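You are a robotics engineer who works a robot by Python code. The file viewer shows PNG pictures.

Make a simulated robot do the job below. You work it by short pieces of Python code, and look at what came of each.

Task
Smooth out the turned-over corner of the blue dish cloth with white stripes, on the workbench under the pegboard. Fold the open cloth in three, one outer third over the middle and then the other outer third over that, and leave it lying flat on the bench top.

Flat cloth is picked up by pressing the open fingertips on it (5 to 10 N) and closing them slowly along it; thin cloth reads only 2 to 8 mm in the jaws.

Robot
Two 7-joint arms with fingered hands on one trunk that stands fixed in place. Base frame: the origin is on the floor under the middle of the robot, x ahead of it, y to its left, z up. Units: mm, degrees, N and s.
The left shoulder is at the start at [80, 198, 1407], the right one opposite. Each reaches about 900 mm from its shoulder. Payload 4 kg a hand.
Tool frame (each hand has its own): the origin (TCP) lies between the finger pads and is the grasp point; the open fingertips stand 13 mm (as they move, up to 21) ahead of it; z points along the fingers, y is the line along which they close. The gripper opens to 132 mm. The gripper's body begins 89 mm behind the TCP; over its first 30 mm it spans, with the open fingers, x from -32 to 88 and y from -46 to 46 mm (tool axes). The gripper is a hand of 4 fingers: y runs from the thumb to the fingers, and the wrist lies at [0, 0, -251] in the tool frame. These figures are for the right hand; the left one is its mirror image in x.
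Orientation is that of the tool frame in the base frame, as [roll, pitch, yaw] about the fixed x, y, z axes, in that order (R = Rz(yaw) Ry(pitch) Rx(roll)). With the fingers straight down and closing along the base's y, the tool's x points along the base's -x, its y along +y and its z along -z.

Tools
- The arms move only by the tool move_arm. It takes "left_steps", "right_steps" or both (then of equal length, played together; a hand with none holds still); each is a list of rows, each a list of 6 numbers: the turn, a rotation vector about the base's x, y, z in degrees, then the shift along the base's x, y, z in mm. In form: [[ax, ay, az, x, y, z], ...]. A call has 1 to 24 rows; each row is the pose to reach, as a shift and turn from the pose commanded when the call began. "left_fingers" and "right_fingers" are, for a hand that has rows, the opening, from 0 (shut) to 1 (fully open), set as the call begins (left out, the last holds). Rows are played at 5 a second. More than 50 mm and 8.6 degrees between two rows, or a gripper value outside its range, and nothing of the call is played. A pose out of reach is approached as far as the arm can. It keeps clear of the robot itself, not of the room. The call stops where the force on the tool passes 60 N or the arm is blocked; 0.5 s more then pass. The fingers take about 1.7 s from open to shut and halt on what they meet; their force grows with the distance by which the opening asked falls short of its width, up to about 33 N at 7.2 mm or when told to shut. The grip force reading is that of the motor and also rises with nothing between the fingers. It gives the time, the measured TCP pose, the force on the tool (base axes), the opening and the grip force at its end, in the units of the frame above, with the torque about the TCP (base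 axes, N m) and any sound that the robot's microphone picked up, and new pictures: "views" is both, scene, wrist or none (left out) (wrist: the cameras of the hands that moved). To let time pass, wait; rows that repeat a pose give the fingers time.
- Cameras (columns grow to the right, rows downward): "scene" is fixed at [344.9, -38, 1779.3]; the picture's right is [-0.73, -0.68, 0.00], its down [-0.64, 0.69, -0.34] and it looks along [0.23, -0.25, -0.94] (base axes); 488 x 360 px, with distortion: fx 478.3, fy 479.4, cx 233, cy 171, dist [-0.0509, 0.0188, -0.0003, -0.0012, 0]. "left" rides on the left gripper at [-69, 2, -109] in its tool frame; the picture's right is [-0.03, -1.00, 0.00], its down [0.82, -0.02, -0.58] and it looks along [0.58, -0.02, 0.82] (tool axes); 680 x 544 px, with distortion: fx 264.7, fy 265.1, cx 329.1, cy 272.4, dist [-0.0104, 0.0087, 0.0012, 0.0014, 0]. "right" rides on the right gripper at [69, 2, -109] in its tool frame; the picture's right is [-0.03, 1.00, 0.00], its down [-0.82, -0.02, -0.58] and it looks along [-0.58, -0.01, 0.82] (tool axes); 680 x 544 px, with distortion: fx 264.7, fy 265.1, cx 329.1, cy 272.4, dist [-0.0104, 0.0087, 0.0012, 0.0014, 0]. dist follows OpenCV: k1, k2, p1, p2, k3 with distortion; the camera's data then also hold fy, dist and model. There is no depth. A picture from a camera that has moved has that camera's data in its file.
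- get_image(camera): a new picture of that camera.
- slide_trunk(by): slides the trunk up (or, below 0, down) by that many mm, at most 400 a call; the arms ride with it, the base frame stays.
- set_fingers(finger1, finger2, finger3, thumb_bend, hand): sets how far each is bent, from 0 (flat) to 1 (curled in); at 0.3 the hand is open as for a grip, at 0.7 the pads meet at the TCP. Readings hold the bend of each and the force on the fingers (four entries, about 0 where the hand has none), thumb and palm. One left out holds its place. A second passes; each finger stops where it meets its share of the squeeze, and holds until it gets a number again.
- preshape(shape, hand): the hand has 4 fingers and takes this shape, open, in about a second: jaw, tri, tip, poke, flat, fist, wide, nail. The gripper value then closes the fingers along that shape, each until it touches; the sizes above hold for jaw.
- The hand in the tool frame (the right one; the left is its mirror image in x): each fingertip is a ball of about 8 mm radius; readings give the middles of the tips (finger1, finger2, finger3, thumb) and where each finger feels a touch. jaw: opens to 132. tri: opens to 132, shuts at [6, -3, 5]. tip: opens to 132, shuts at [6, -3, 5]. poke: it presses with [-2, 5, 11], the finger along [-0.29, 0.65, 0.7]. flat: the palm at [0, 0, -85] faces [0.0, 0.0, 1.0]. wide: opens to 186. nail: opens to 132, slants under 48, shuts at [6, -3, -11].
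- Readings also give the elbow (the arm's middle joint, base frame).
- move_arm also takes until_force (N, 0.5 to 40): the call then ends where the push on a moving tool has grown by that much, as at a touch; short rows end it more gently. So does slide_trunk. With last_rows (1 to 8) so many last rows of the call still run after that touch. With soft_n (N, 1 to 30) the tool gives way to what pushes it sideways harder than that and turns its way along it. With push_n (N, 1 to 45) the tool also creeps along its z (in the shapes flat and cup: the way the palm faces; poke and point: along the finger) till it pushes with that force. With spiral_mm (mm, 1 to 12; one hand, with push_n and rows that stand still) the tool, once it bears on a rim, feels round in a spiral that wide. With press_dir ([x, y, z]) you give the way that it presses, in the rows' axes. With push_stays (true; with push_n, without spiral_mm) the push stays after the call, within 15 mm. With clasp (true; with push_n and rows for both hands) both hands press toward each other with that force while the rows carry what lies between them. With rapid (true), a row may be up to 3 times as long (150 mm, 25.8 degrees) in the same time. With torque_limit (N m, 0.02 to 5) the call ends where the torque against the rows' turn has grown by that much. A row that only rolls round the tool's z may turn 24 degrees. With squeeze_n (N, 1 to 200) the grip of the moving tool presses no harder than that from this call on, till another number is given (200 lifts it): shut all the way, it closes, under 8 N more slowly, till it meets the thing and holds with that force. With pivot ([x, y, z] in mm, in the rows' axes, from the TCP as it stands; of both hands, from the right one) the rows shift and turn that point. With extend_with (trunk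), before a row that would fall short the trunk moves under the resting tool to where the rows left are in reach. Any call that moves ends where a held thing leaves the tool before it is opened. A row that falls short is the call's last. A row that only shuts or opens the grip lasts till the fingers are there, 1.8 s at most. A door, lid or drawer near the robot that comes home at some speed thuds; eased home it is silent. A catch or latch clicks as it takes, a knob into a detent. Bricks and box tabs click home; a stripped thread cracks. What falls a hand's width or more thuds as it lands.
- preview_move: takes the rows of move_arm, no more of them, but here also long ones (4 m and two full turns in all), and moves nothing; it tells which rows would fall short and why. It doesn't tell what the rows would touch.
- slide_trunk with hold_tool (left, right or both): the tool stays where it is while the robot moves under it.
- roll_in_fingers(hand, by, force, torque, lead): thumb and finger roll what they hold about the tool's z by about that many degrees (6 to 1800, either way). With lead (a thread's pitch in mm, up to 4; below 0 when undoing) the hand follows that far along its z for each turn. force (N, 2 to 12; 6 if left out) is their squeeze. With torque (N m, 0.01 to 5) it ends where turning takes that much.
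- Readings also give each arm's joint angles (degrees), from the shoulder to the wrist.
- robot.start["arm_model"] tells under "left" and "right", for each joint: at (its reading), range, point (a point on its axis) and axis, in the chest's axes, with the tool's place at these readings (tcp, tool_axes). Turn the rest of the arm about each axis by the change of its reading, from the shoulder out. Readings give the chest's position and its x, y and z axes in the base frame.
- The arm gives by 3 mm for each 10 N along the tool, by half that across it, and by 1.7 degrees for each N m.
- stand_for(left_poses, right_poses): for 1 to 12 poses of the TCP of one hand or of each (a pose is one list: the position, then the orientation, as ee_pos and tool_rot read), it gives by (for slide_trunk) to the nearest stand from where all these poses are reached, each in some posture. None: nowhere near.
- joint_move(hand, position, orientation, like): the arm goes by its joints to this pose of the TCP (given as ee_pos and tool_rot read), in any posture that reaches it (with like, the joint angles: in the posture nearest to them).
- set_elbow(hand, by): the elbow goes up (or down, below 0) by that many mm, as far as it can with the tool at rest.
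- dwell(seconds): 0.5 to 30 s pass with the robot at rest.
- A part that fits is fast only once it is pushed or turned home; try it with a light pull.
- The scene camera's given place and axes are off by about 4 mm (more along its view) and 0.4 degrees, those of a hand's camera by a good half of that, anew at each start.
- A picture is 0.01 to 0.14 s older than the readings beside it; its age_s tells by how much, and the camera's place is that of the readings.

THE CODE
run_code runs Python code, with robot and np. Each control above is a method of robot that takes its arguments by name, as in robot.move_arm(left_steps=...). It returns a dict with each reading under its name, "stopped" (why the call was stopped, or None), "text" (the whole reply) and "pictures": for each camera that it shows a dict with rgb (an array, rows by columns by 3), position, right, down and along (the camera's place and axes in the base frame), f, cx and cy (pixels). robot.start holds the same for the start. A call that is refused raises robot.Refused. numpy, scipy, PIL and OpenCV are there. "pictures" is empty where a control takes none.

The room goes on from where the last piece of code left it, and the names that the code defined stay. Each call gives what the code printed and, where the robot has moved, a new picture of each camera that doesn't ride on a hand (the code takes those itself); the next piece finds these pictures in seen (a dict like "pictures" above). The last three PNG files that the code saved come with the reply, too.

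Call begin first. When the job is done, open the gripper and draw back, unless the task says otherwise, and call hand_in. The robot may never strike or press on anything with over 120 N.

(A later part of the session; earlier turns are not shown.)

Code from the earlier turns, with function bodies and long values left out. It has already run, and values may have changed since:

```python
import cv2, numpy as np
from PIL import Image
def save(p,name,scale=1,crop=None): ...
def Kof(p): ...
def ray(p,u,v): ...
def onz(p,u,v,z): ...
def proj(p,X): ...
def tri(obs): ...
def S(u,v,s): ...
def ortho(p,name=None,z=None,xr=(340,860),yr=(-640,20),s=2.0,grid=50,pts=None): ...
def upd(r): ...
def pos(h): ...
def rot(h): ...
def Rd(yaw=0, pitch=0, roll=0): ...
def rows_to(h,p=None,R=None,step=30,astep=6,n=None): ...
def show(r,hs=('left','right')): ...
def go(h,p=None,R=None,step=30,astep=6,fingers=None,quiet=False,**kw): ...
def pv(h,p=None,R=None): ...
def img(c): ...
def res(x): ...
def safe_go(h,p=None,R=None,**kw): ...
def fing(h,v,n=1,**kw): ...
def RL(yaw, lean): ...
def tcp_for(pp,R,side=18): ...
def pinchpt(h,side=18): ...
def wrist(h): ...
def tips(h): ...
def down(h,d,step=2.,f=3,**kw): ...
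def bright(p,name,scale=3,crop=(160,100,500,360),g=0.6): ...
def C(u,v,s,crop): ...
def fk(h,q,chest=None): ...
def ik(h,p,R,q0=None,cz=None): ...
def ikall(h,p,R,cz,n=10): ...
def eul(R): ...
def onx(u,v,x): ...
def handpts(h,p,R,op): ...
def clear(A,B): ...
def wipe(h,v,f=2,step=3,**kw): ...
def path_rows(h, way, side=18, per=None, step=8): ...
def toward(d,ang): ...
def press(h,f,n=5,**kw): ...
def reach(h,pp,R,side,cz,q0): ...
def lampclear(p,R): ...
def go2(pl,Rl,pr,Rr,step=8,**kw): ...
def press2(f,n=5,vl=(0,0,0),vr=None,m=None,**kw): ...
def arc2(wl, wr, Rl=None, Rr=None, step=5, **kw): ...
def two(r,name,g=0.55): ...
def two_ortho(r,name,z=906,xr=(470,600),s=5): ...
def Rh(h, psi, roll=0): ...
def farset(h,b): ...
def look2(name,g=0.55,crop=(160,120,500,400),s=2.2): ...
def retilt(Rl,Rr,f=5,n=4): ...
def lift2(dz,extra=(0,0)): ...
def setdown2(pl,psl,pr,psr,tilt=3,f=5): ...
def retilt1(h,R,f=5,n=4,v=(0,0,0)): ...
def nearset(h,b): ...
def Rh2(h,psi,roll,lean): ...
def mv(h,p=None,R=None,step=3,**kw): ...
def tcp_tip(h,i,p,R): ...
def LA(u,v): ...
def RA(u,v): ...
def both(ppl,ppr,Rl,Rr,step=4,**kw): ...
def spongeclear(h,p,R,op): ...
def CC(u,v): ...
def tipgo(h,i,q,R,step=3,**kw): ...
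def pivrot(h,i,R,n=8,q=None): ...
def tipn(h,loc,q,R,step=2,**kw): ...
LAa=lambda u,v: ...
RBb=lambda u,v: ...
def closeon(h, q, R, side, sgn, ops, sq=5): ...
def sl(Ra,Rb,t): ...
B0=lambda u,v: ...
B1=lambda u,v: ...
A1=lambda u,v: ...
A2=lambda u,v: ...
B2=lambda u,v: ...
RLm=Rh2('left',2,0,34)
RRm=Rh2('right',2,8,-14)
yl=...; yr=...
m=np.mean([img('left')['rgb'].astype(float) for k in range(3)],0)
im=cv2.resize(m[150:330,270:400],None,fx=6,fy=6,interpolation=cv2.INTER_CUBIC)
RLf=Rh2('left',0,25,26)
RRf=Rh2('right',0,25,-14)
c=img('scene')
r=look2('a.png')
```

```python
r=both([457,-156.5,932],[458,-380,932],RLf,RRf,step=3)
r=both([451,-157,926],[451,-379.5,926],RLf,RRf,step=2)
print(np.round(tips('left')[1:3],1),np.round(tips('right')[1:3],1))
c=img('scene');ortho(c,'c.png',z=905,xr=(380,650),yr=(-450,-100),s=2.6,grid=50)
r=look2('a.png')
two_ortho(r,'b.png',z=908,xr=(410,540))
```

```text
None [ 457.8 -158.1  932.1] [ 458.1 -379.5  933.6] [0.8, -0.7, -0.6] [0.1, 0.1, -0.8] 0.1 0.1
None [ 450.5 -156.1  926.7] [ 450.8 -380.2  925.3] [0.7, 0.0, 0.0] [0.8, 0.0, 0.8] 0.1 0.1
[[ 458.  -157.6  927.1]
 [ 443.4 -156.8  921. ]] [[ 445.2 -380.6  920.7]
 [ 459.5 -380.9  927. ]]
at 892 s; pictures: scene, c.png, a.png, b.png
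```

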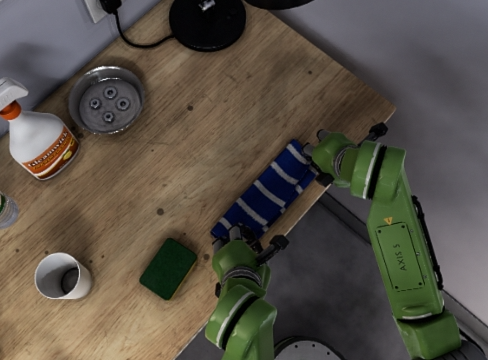

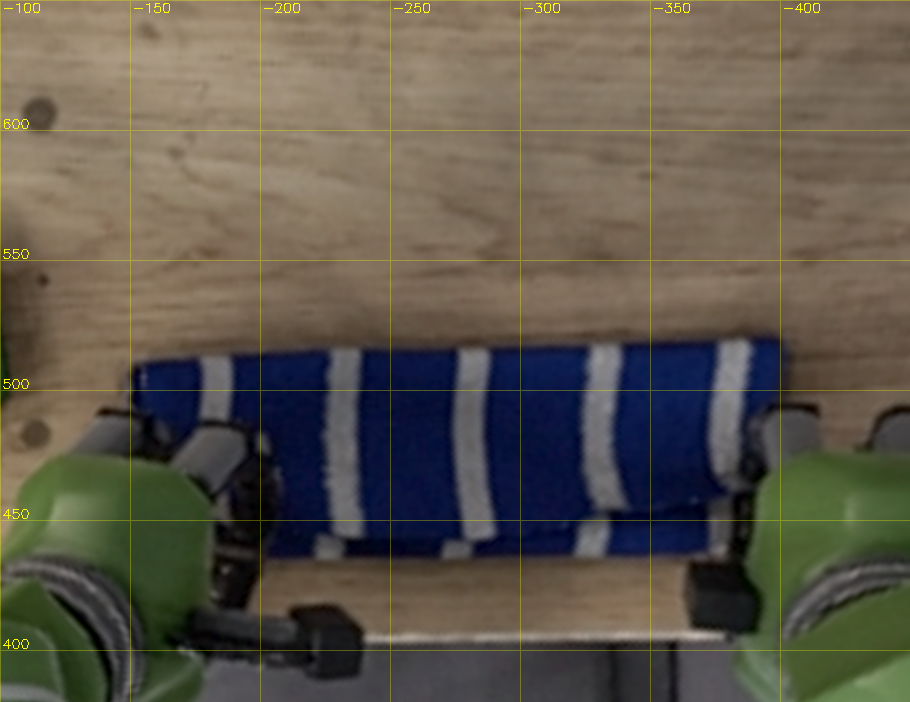

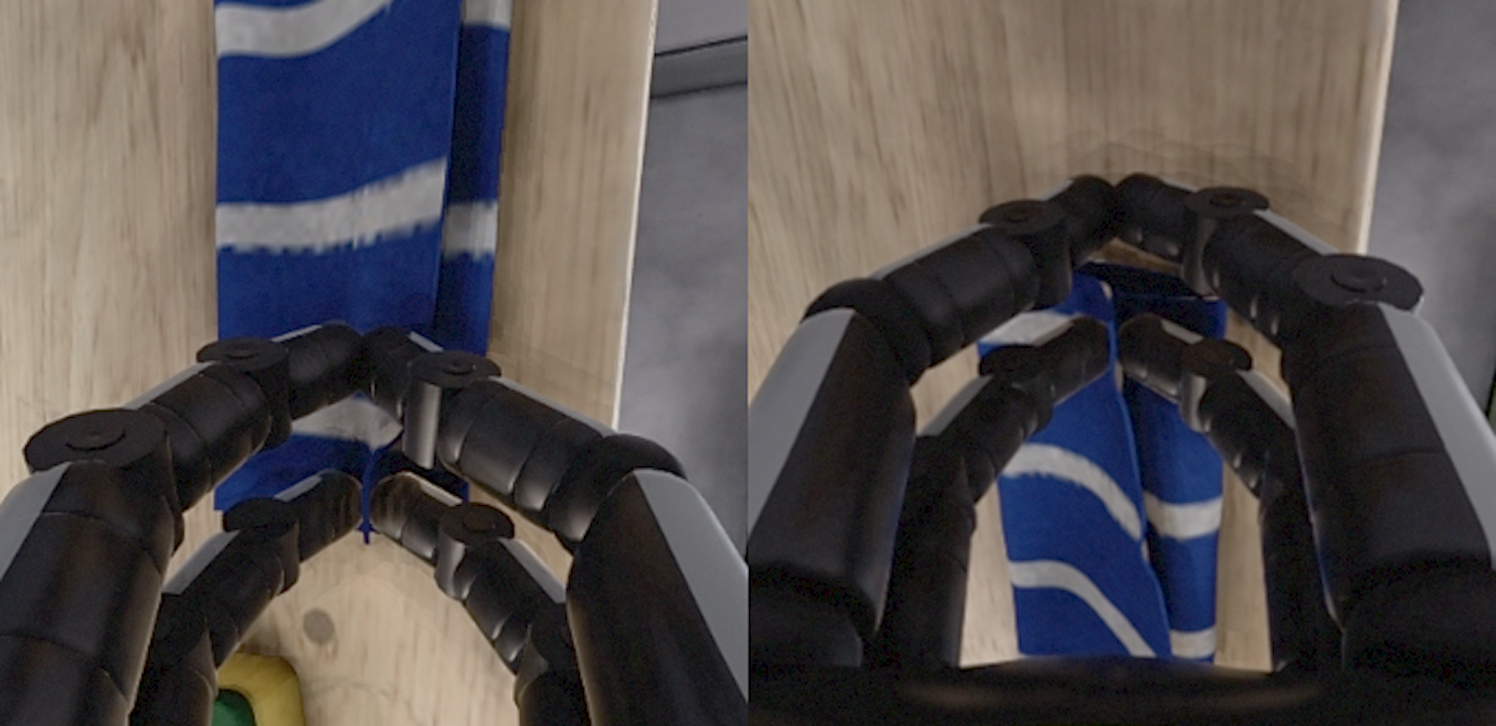

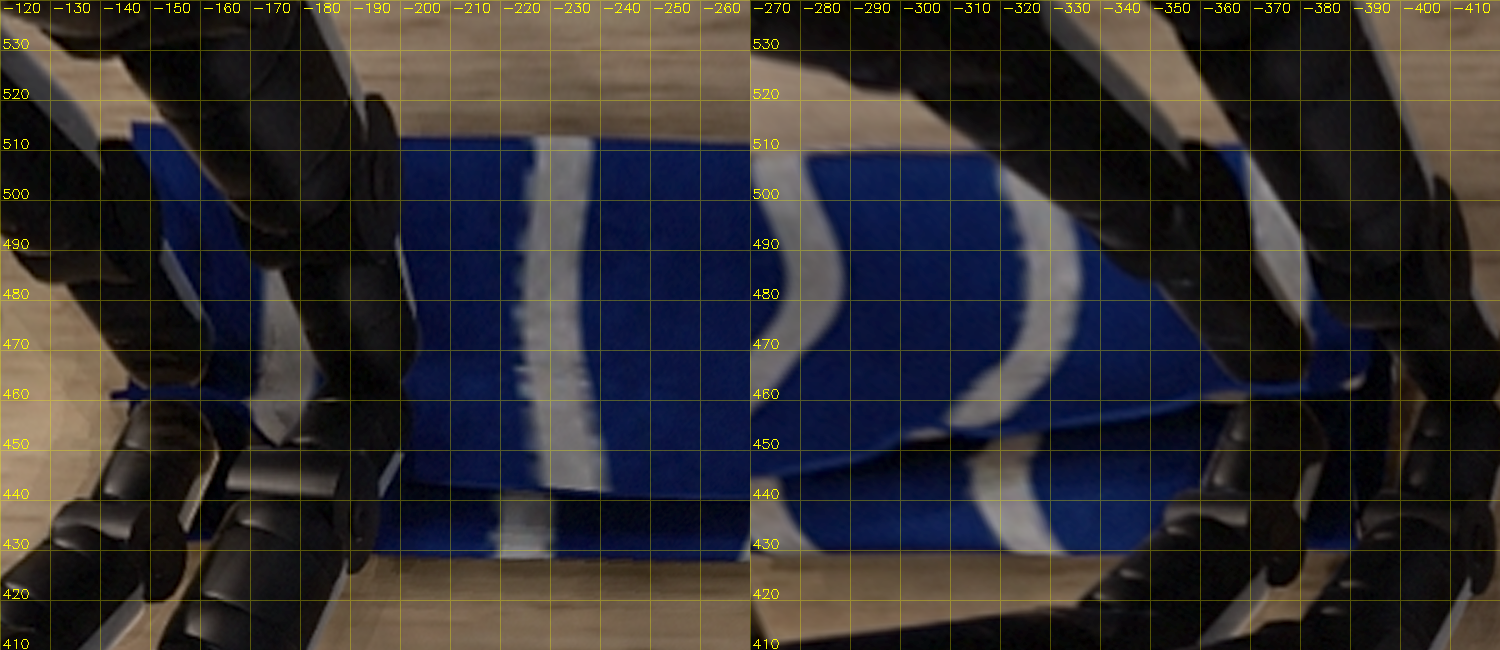

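```python
r=both([450,-154.5,927],[449,-377,927.5],RLf,RRf,step=2)
r=upd(robot.move_arm(left_steps=[[0,0,0,0,0,1],[0,0,0,0,0,2],[0,0,0,0,0,2],[0,0,0,0,0,2]],right_steps=[[0,0,0,0,0,1],[0,0,0,0,0,2],[0,0,0,0,0,2],[0,0,0,0,0,2]],left_fingers=0.16,right_fingers=0.16,squeeze_n=12))
print(r['stopped'],np.round(tips('left')[1:3],1),np.round(tips('right')[1:3],1),r['left_gripper_width'],r['right_gripper_width'])
r1=look2('a.png')
tl=pos('left')+[-26,0,0];tr=pos('right')+[-26,0,0]
for k in range(3):
    r=go2(tl,RLf,tr,RRf,step=3)
    if not r['stopped']: break
    print(r['stopped'])
print(np.round(tips('left')[1:3],1),np.round(tips('right')[1:3],1))
r=look2('b.png')
```

```text
None [ 449.7 -154.8  926.9] [ 448.3 -375.6  927.3] [-0.4, 0.3, 1.3] [-0.8, -0.6, -0.1] 0.1 0.1
None [[ 466.9 -154.4  935.7]
 [ 431.7 -154.7  920.6]] [[ 432.8 -376.3  920. ]
 [ 466.7 -376.3  937. ]] 21.4 21.4
[[ 440.7 -154.2  936.8]
 [ 405.5 -154.5  921.7]] [[ 404.9 -375.4  921.6]
 [ 438.7 -375.   938.6]]
at 899 s; pictures: scene, a.png, b.png
```

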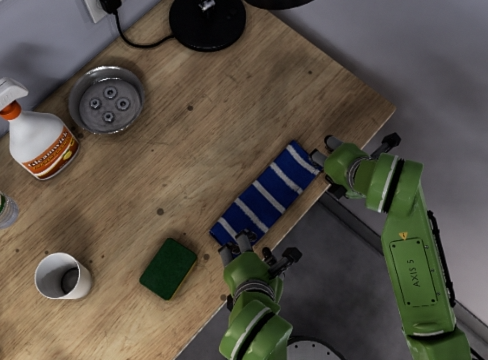

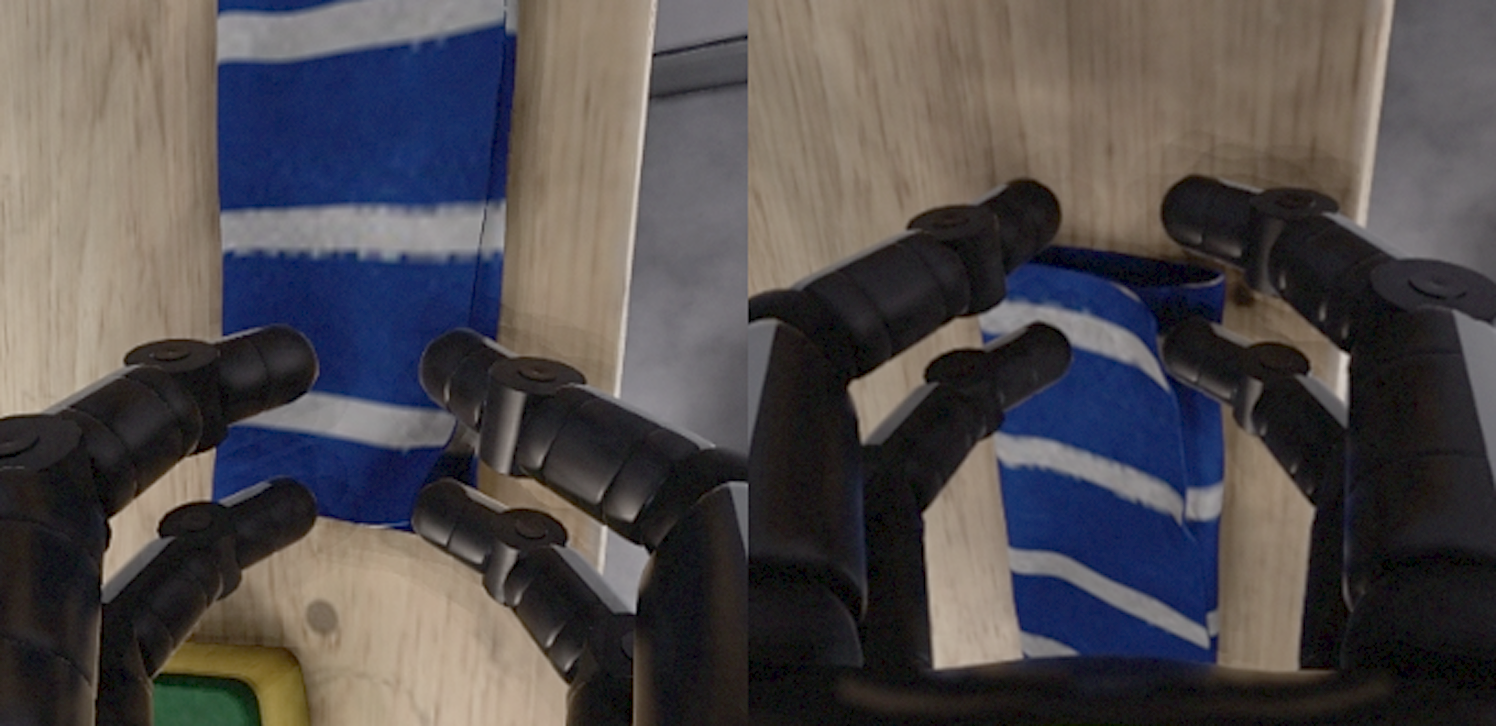

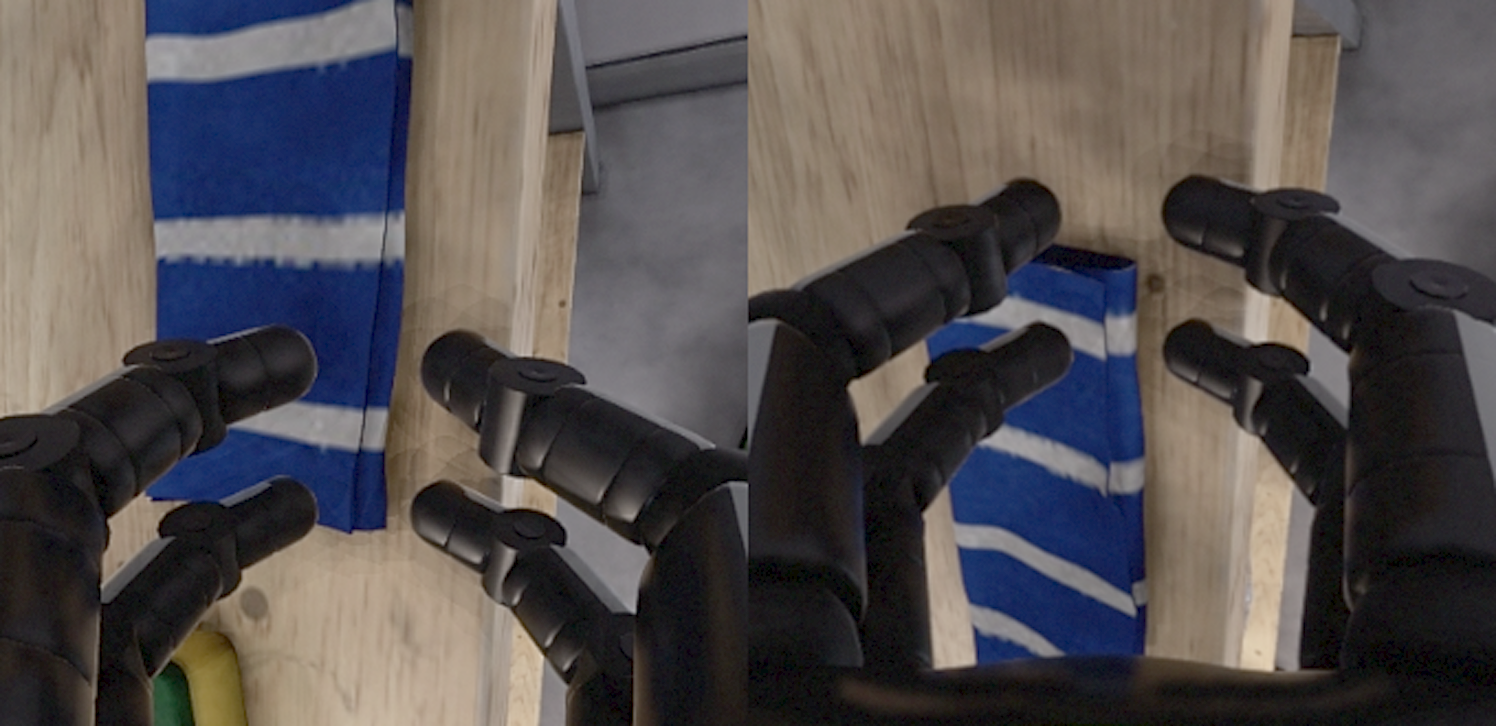

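```python
r=go2(pos('left')+[0,0,25],RLf,pos('right')+[0,0,25],RRf,step=5)
r=go2([468,-160,975],Rh2('left',0,0,42),[440,-440,985],Rh2('right',0,5,5),step=10,left_fingers=1.0,right_fingers=1.0,squeeze_n=20)
print(r['stopped'],lampclear(pos('right'),rot('right')),pos('right'))
a=img('left');b=img('right');c=img('scene')
bright(a,'a.png',scale=2.6,crop=(160,0,520,380),g=0.55)
bright(b,'b.png',scale=2.6,crop=(120,130,520,470),g=0.55)
ortho(c,'c.png',z=908,xr=(380,580),yr=(-450,-100),s=3,grid=50);
```

```text
None 83 [ 439.5 -440.6  985.4]
at 903 s; pictures: scene, a.png, b.png, c.png
```

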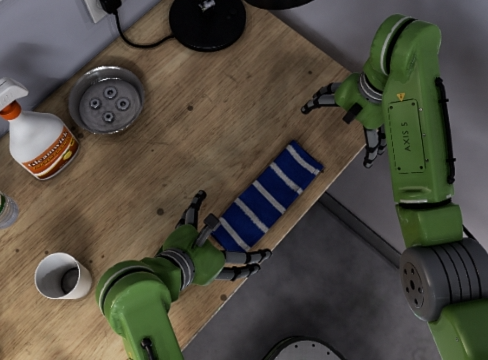

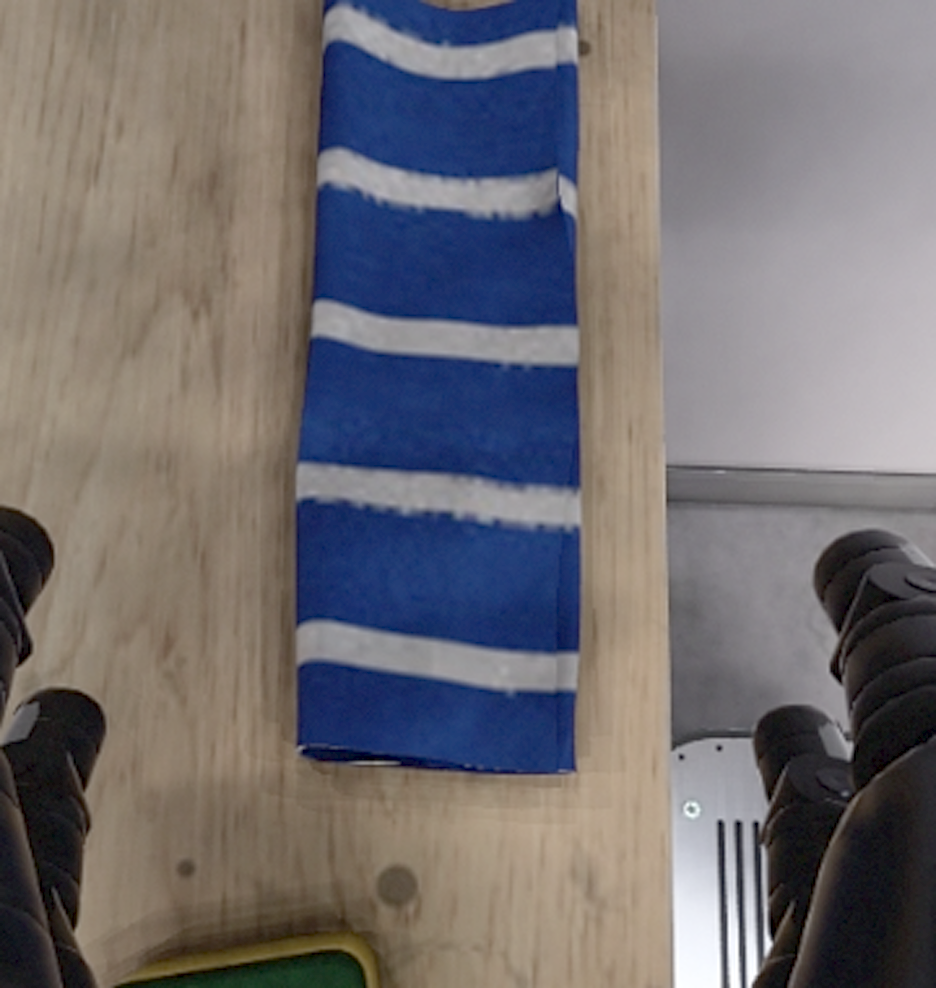

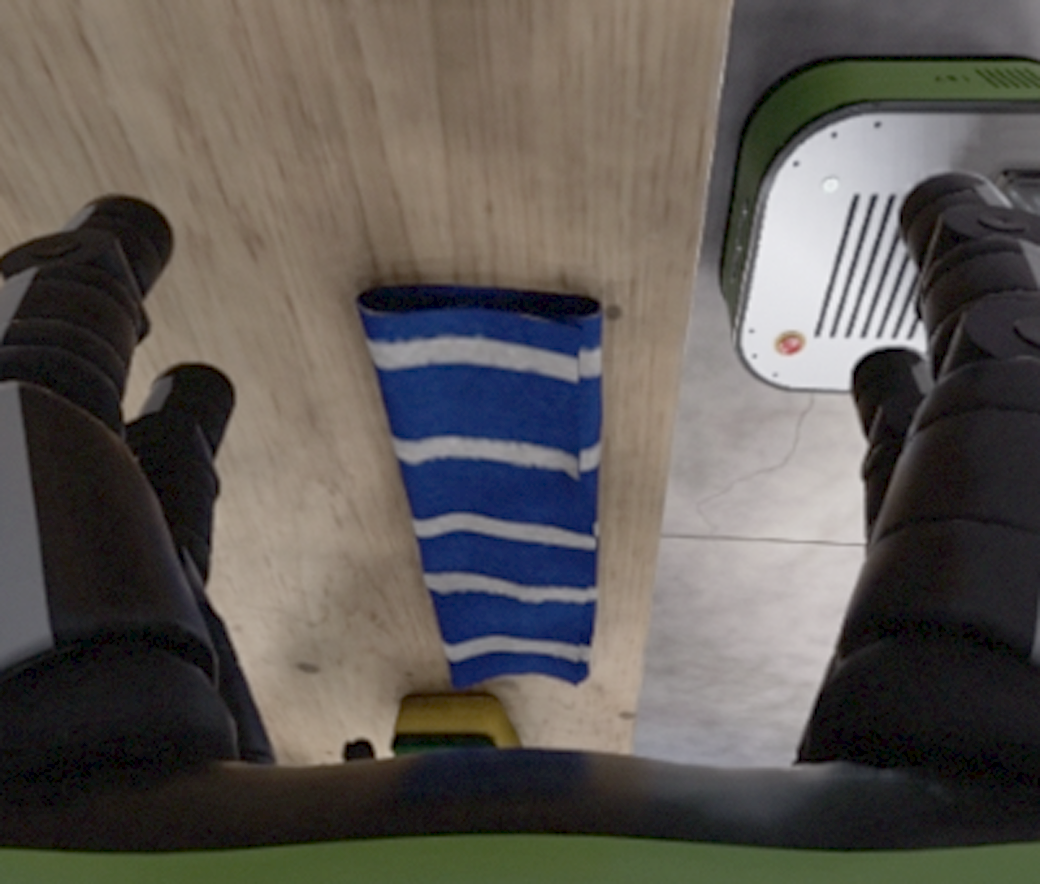

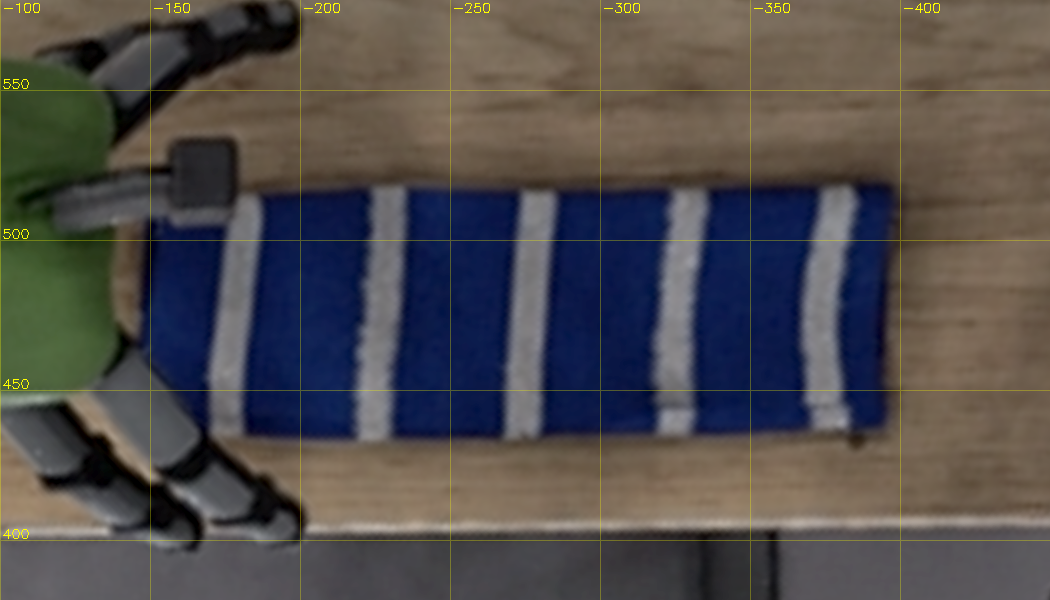

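```python
def meanimg(cam,n=3):
    ps=[img(cam) for k in range(n)];p=dict(ps[0]);p['rgb']=np.mean([q['rgb'].astype(float) for q in ps],0).round().astype(np.uint8);return p
a=meanimg('left');b=meanimg('right')
from scipy.ndimage import map_coordinates, gaussian_filter, uniform_filter1d
def white(p):
    f=p['rgb'].astype(float);return gaussian_filter(f[...,0]/(f[...,2]+5),0.6)
def heights(a,b,xs,ys,zs=np.arange(900,932,0.5)):
    Wa,Wb=white(a),white(b);out=np.zeros((len(xs),len(ys)))
    for i,x in enumerate(xs):
        for j,y0 in enumerate(ys):
            yy=np.arange(y0-16,y0+16,0.5);best=[]
            for z in zs:
                P=np.stack([np.full_like(yy,x),yy,np.full_like(yy,z)],1)
                ua=proj(a,P);ub=proj(b,P)
                va=map_coordinates(Wa,[ua[:,1],ua[:,0]],order=1);vb=map_coordinates(Wb,[ub[:,1],ub[:,0]],order=1)
                best.append(np.corrcoef(va,vb)[0,1])
            out[i,j]=zs[int(np.nanargmax(best))]-900.3
    return out
xs=[505,498,490,480,470,460,450,442,436];ys=[-175,-225,-274,-322,-372]
H=heights(a,b,xs,ys)
print(ys)
for x,row in zip(xs,H): print(x,np.round(row,1))
bright(b,'b.png',scale=7,crop=(245,225,365,335),g=0.5)
bright(a,'a.png',scale=6,crop=(270,0,400,150),g=0.5)
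```

```text
[-175, -225, -274, -322, -372]
505 [16.7  6.7 11.7 13.2 15.2]
498 [15.7  6.2 10.7 13.2 14.7]
490 [12.2  5.2  7.7 10.2 11.7]
480 [ 8.7  4.7 26.2 28.7  8.7]
470 [ 7.7  6.2 27.2  8.2  7.7]
460 [ 7.2  7.7 28.2  8.2  8.7]
450 [ 6.7  6.2 28.2 30.2 10.7]
442 [ 7.2  5.7  9.2 31.2 12.7]
436 [ 8.2  5.7 28.7 13.2 13.7]
at 903 s; pictures: b.png, a.png
```

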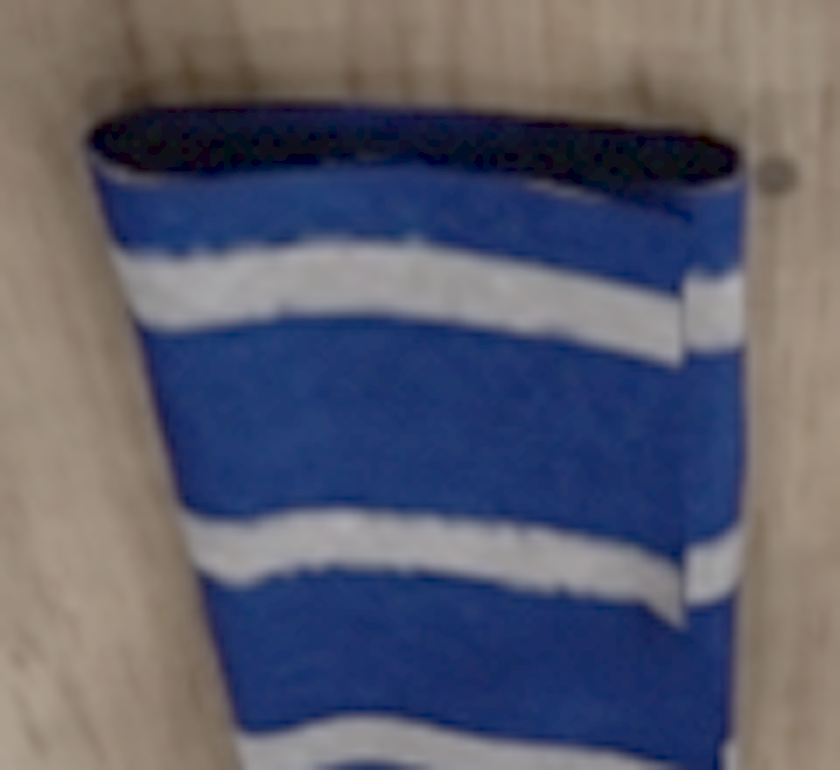

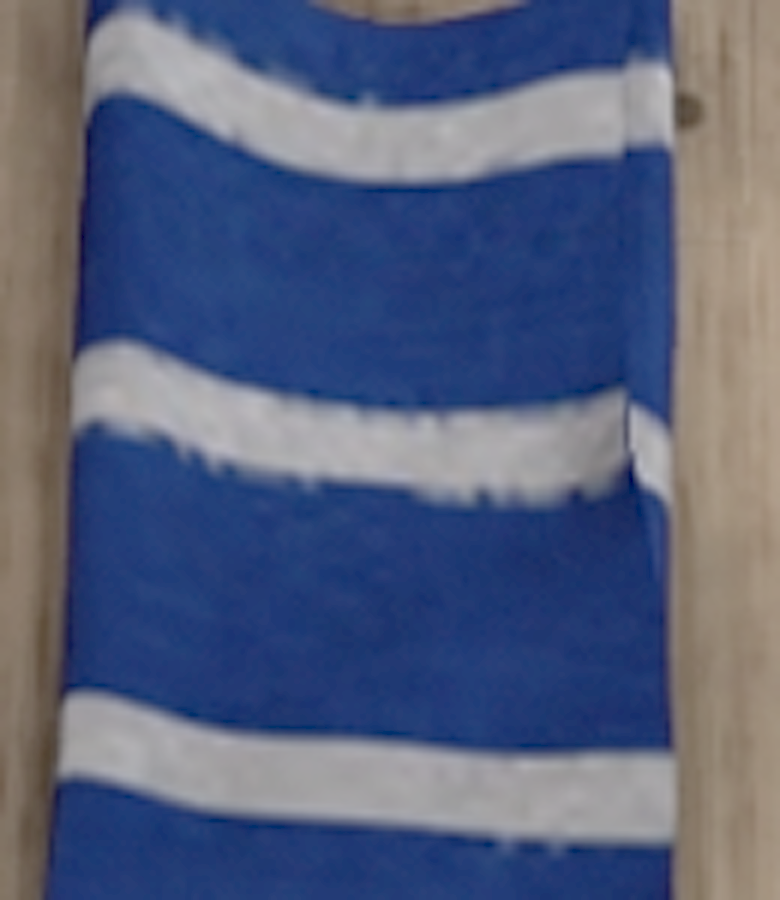

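```python
RP=Rh2('right',0,0,0)
def pat(h,x,y,R,zt=912.0,f=2.0):
    r=mv(h,[x,y,941],R,step=10)
    d=tips(h)[:,2].min()-zt
    r=down(h,d,step=1.6,f=f)
    r2=upd(robot.dwell(seconds=0.5))
    print(h,y,np.round(tips(h)[:,2],1),np.round(tips(h)[:,0],0),r2[h+'_ft_force'],bool(r['stopped']))
    mv(h,pos(h)+[0,0,22],R,step=4)
r=go('right',[470,-365,950],RP,step=10,fingers=0.37,quiet=True);print(r['stopped'],r['right_joint angles'],lampclear(pos('right'),RP))
r=fing('right',0.37,n=3)
print(clear(handpts('left',pos('left'),rot('left'),1),handpts('right',np.array([470,-325,918]),RP,0.37)))
pat('right',470,-364,RP)
pat('right',470,-328,RP)
r=go('right',[440,-440,985],Rh2('right',0,5,5),step=12,fingers=1.0,quiet=True)
a=meanimg('left');b=meanimg('right')
H=heights(a,b,xs,ys,zs=np.arange(902,922,0.5))
print(ys)
for x,row in zip(xs,H): print(x,np.round(row,1))
bright(b,'b.png',scale=7,crop=(245,225,365,335),g=0.5)
bright(a,'a.png',scale=6,crop=(270,0,400,150),g=0.5)
```

```text
None [23.1, -10.7, 63.4, 58.1, 123.6, 143.5, -79.7] 64
107.98631363291972
right -364 [912.5 912.2 912.1 912.1] [438. 439. 502. 503.] [0.3, -0.4, 1.7] False
right -328 [912.8 912.6 912.6 912.3] [436. 436. 501. 501.] [0.3, 0.6, 0.1] True
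[-175, -225, -274, -322, -372]
505 [15.2  7.2 11.2  9.7 11.7]
498 [12.7  5.7  8.7  8.2 10.2]
490 [9.7 4.7 5.7 6.7 8.2]
480 [7.2 4.7 6.2 7.2 6.7]
470 [6.7 5.7 8.2 8.2 6.7]
460 [5.7 6.7 8.7 8.2 7.2]
450 [6.2 5.7 8.2 7.7 7.7]
442 [7.2 6.2 8.7 8.7 9.2]
436 [7.2 6.2 9.2 9.7 9.7]
at 922 s; pictures: scene, b.png, a.png
```

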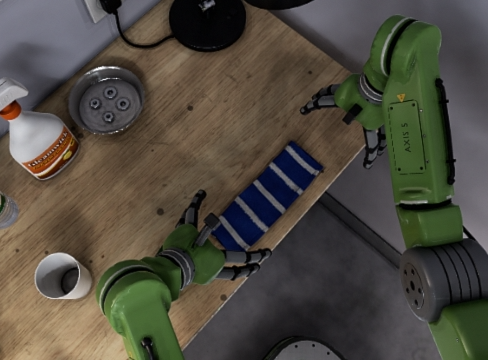

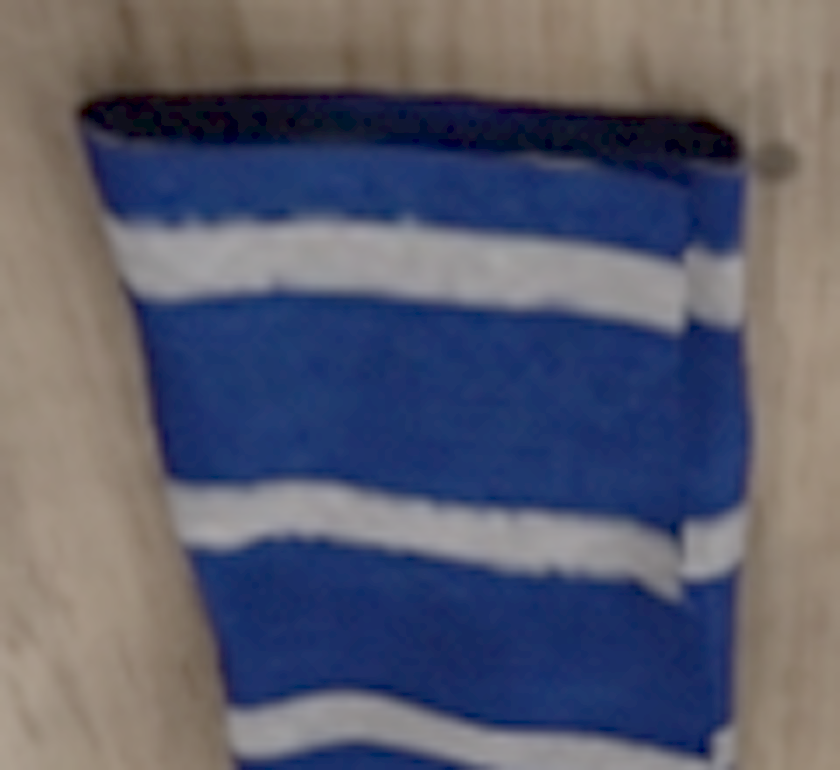

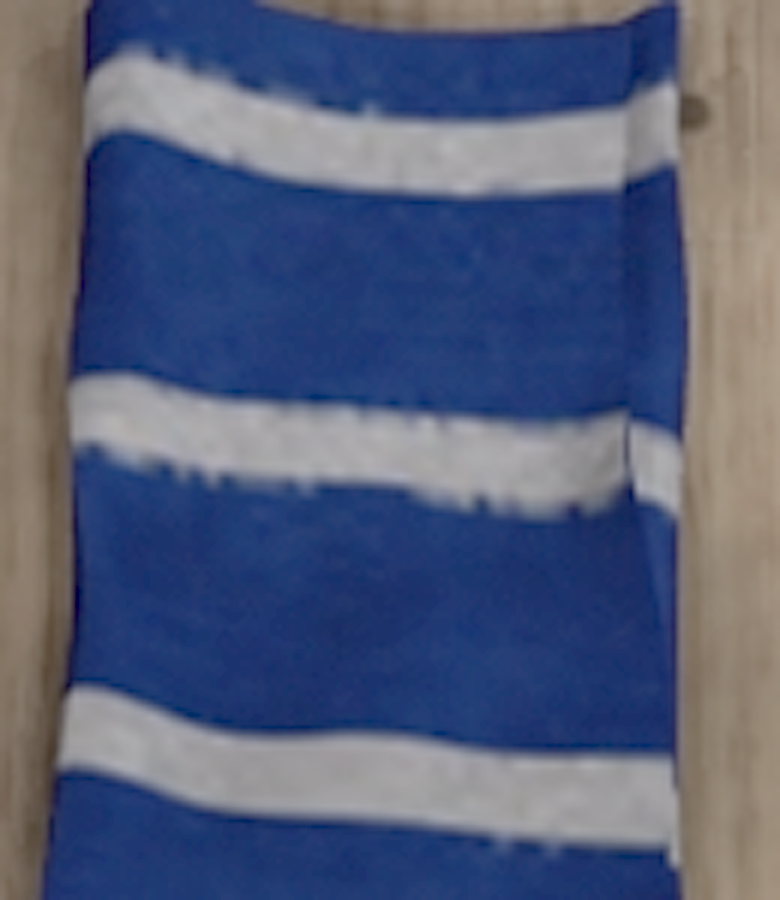

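```python
r=go('right',[470,-330,950],RP,step=12,fingers=0.37,quiet=True)
r=fing('right',0.37,n=3)
print(clear(handpts('left',pos('left'),rot('left'),1),handpts('right',np.array([470,-272,941]),RP,0.37)))
pat('right',470,-274,RP)
# stroke over the nick
r=fing('right',0.27,n=3)
r=mv('right',[474,-298,941],RP,step=8)
r=down('right',tips('right')[:,2].min()-912.5,step=1.6,f=2)
print(np.round(tips('right'),1))
r=nearset('right',0.47)
print(np.round(tips('right'),1),r['right_ft_force'])
r=mv('right',pos('right')+[0,0,25],RP,step=4)
r=go('right',[440,-440,985],Rh2('right',0,5,5),step=12,fingers=1.0,quiet=True)
RPl=Rh2('left',0,0,0)
r=go('left',[470,-178,950],RPl,step=10,fingers=0.37,quiet=True);r=fing('left',0.37,n=3)
print(r['stopped'],spongeclear('left',[470,-178,918],RPl,0.37))
pat('left',471,-179,RPl)
r=go('left',[468,-160,975],Rh2('left',0,0,42),step=10,fingers=1.0,quiet=True)
a=meanimg('left');b=meanimg('right')
H=heights(a,b,xs,ys,zs=np.arange(902,922,0.5))
print(ys)
for x,row in zip(xs,H): print(x,np.round(row,1))
bright(b,'b.png',scale=5,crop=(230,220,390,410),g=0.5)
bright(a,'a.png',scale=3.4,crop=(220,0,460,320),g=0.5)
```

```text
54.087445393909206
right -274 [916.  915.9 916.3 916.4] [438. 437. 501. 502.] [-0.7, -0.1, 0.2] False
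[[ 451.2 -316.5  914.2]
 [ 450.5 -280.6  913.7]
 [ 501.5 -280.8  914. ]
 [ 501.4 -317.9  913.4]]
[[ 431.2 -317.3  913.5]
 [ 431.1 -280.7  913.7]
 [ 501.6 -280.9  914.1]
 [ 501.5 -318.   913.5]] [-0.4, -0.3, 0.2]
None 42.0
left -179 [913.8 912.9 913.5 913.7] [504. 505. 439. 438.] [-0.1, -0.3, 1.2] True
[-175, -225, -274, -322, -372]
505 [ 7.2  7.7 11.2  9.7  9.7]
498 [ 6.2  7.2  9.7  9.2 12.7]
490 [ 4.2  5.2  7.2  7.7 10.7]
480 [4.2 4.7 7.2 7.2 8.7]
470 [5.7 6.2 8.2 7.7 7.7]
460 [6.2 7.7 8.2 8.2 7.7]
450 [5.7 5.7 7.7 8.2 7.7]
442 [6.7 5.7 8.2 8.7 8.7]
436 [ 6.2  5.7  9.2 11.2  9.7]
at 956 s; pictures: scene, b.png, a.png
```

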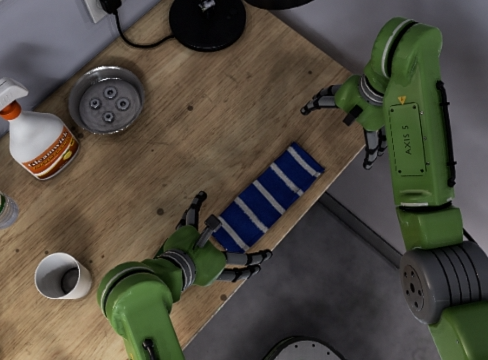

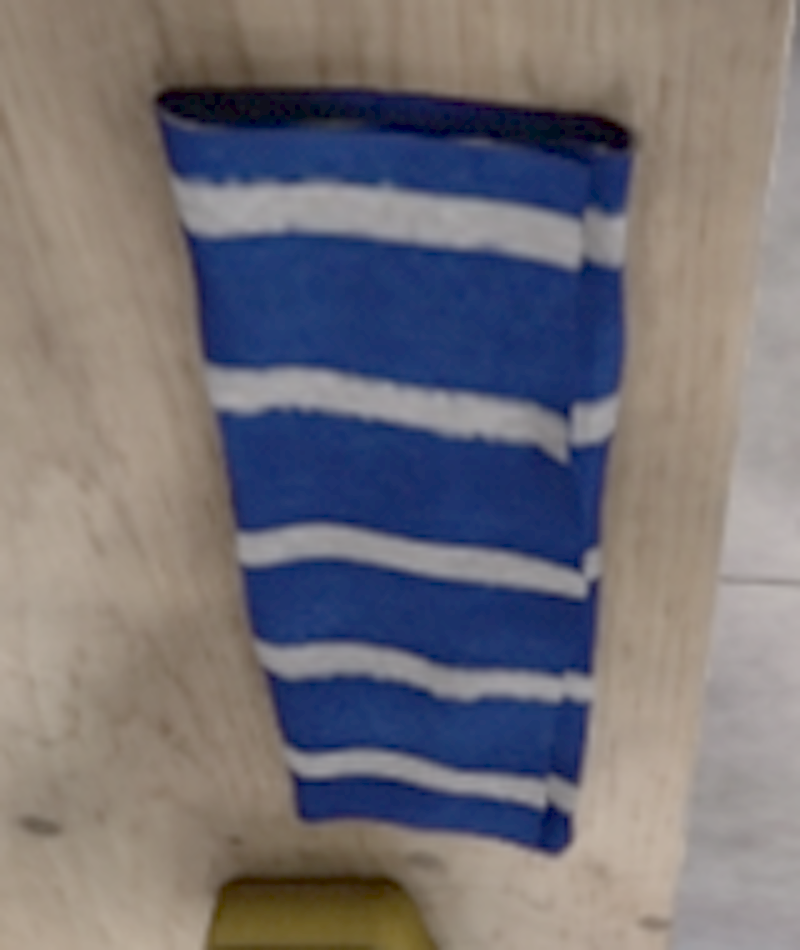

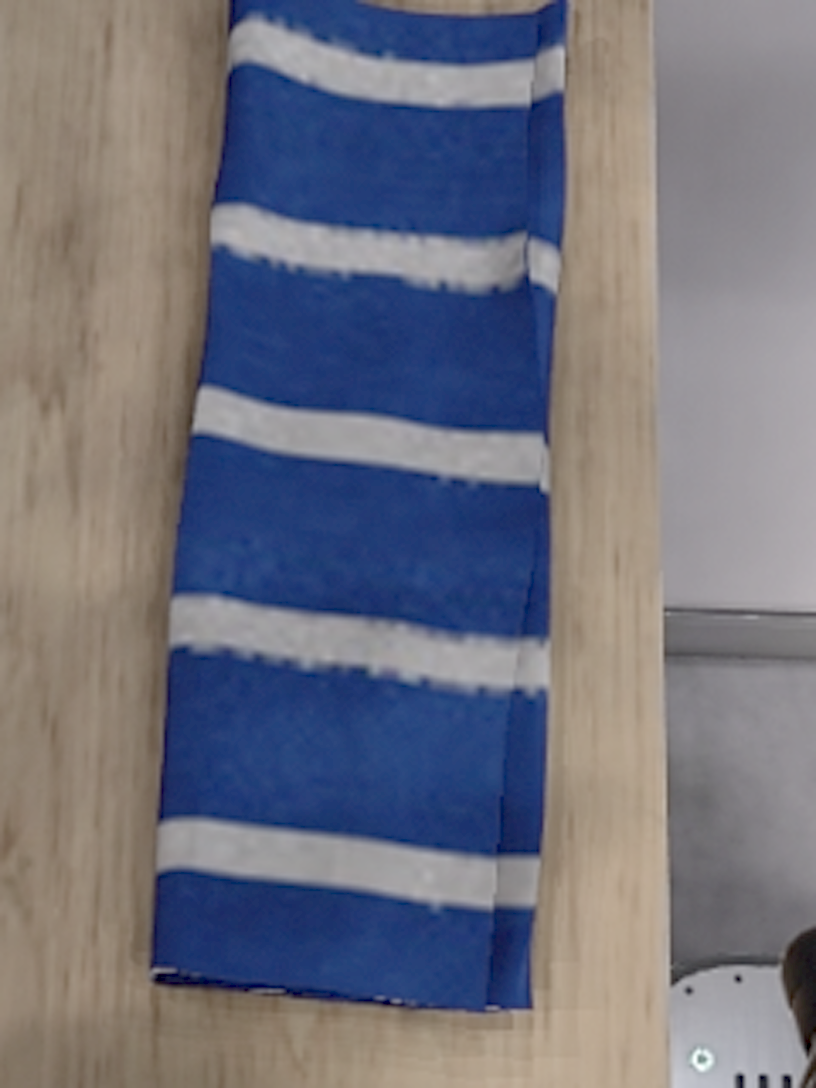

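```python
pl_=np.array([360,-20,1080.]);Rl_=Rh2('left',0,0,35);pr_=np.array([320,-450,1060.]);Rr_=Rh2('right',0,5,0)
r=mv('left',[455,-150,1020],Rh2('left',0,0,40),step=10)
print(robot.preview_move(left_steps=rows_to('left',pl_,Rl_,n=10),right_steps=rows_to('right',pr_,Rr_,n=10))['text'][:200])
r=mv('right',[380,-445,1000],Rr_,step=10)
r=go2(pl_,Rl_,pr_,Rr_,step=15);show(r)
r=robot.dwell(seconds=3)
c=meanimg('scene');s0=robot.start['pictures']['scene']
im=cv2.resize(np.hstack([s0['rgb'],c['rgb']]),None,fx=1.7,fy=1.7,interpolation=cv2.INTER_CUBIC)
Image.fromarray((255*(im/255.)**0.75).astype(np.uint8)).save('a.png')
raw=ortho(c,'b.png',z=907,xr=(380,580),yr=(-450,-100),s=3,grid=50)
f=raw.astype(float);m=((f[...,2]>f[...,0]+8)|((abs(f[...,0]-f[...,2])<12)&(f.mean(2)>110))).astype(np.uint8)
m[int((580-415)*3):]=0
m=cv2.morphologyEx(m,cv2.MORPH_CLOSE,np.ones((9,9),np.uint8))
cn=max(cv2.findContours(m,cv2.RETR_EXTERNAL,cv2.CHAIN_APPROX_NONE)[0],key=cv2.contourArea)
(rc,wh,an)=cv2.minAreaRect(cn);print('rect mm',np.array(wh)/3,an,'area/248 =',cv2.contourArea(cn)/9/248)
```

```text
right hand would fall short: row 10 (row 10: joint 3, 6 at its end (1 is at the shoulder); short by 16.0 mm and 0.0 degrees; the last pose is in reach with the trunk moved by 50.0 mm; with extend_with
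t 962.0 stopped None
  left [367.0, -30.6, 1073.8] [-179.9, 35.5, 89.7] F [0.7, -0.5, 0.6] w 131.9 gf 0.1 ff [0.1, 0.0, 0.0, 0.0, 0.0, 0.0] elbow [101.4, 191.5, 1143.9] q [-15.6, -43.7, 85.9, 80.8, 89.5, -139.0, 84.8]
  right [328.2, -451.3, 1051.4] [-174.8, -0.3, -90.0] F [0.3, 0.7, 0.0] w 131.0 gf 0.2 ff [0.0, 0.0, 0.1, 0.0, 0.0, 0.0] elbow [119.6, -236.0, 1172.0] q [48.2, -38.2, 95.8, 64.0, 110.8, 163.0, -119.5]
rect mm [248.80338542  86.04587809] 1.3461284637451172 area/248 = 78.85506272401433
at 965 s; pictures: scene, a.png, b.png
```

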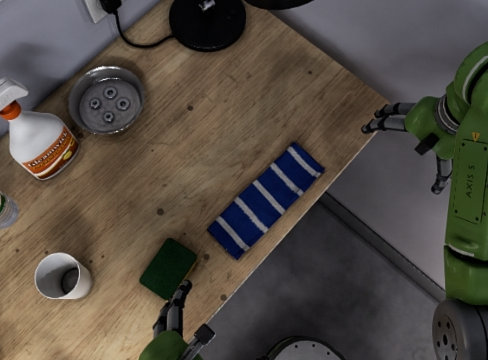

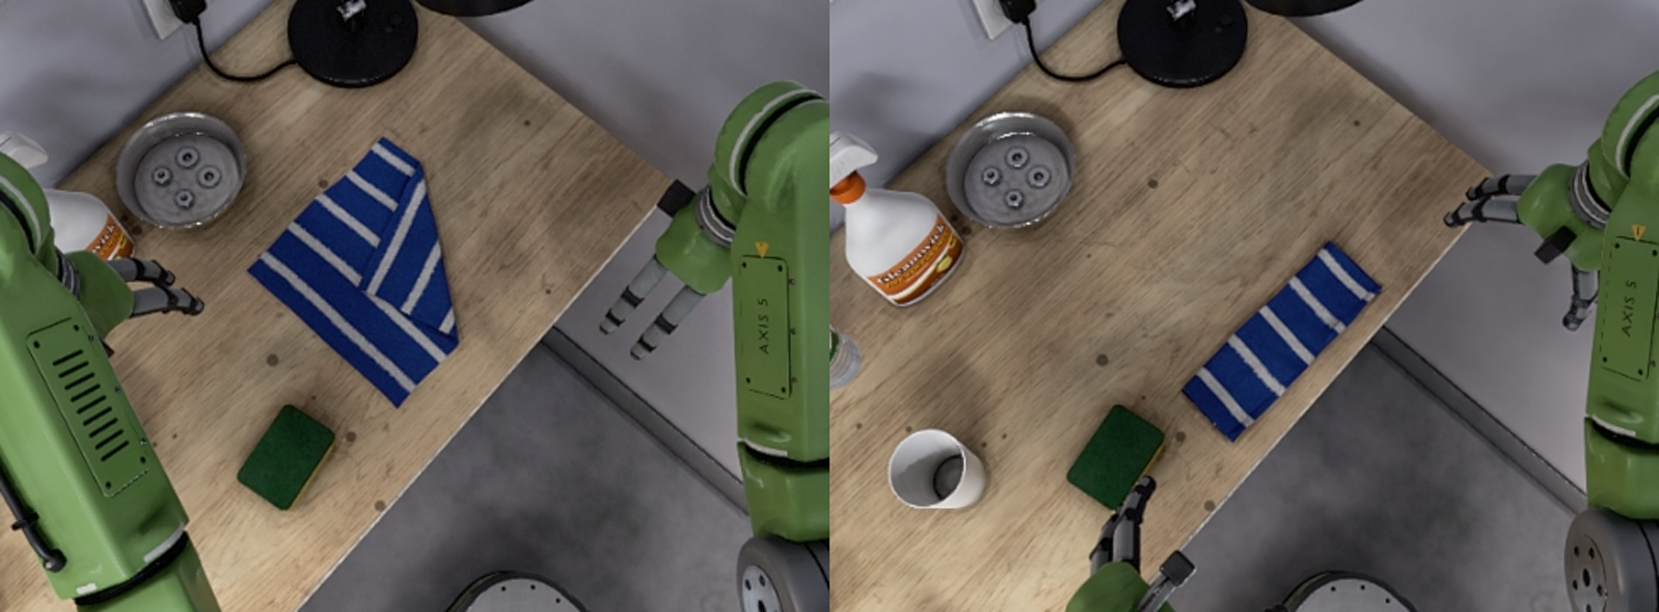

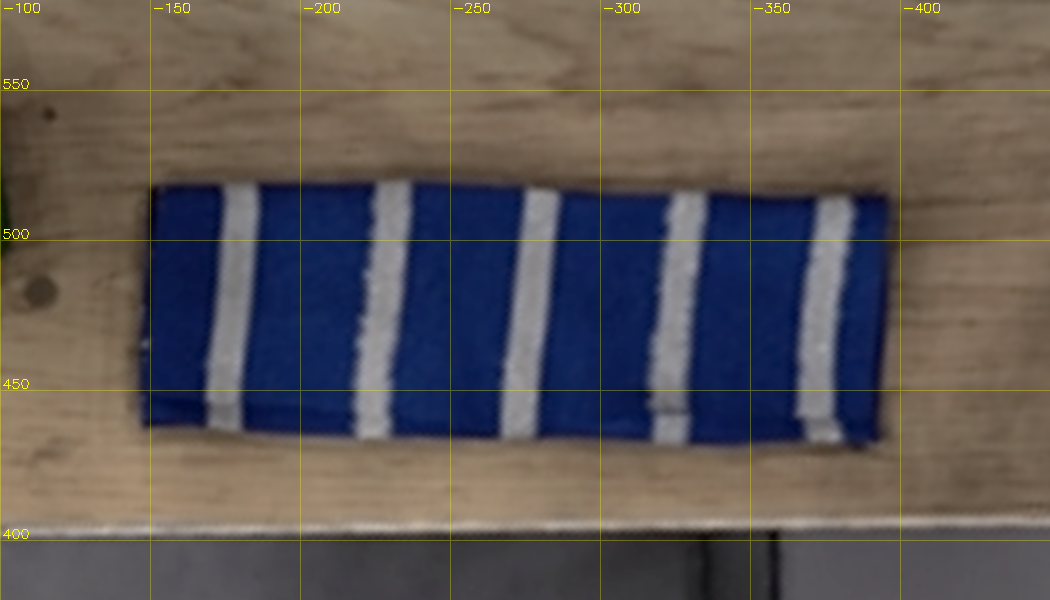

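Request:
hand_in()

```text
Handed in.
```

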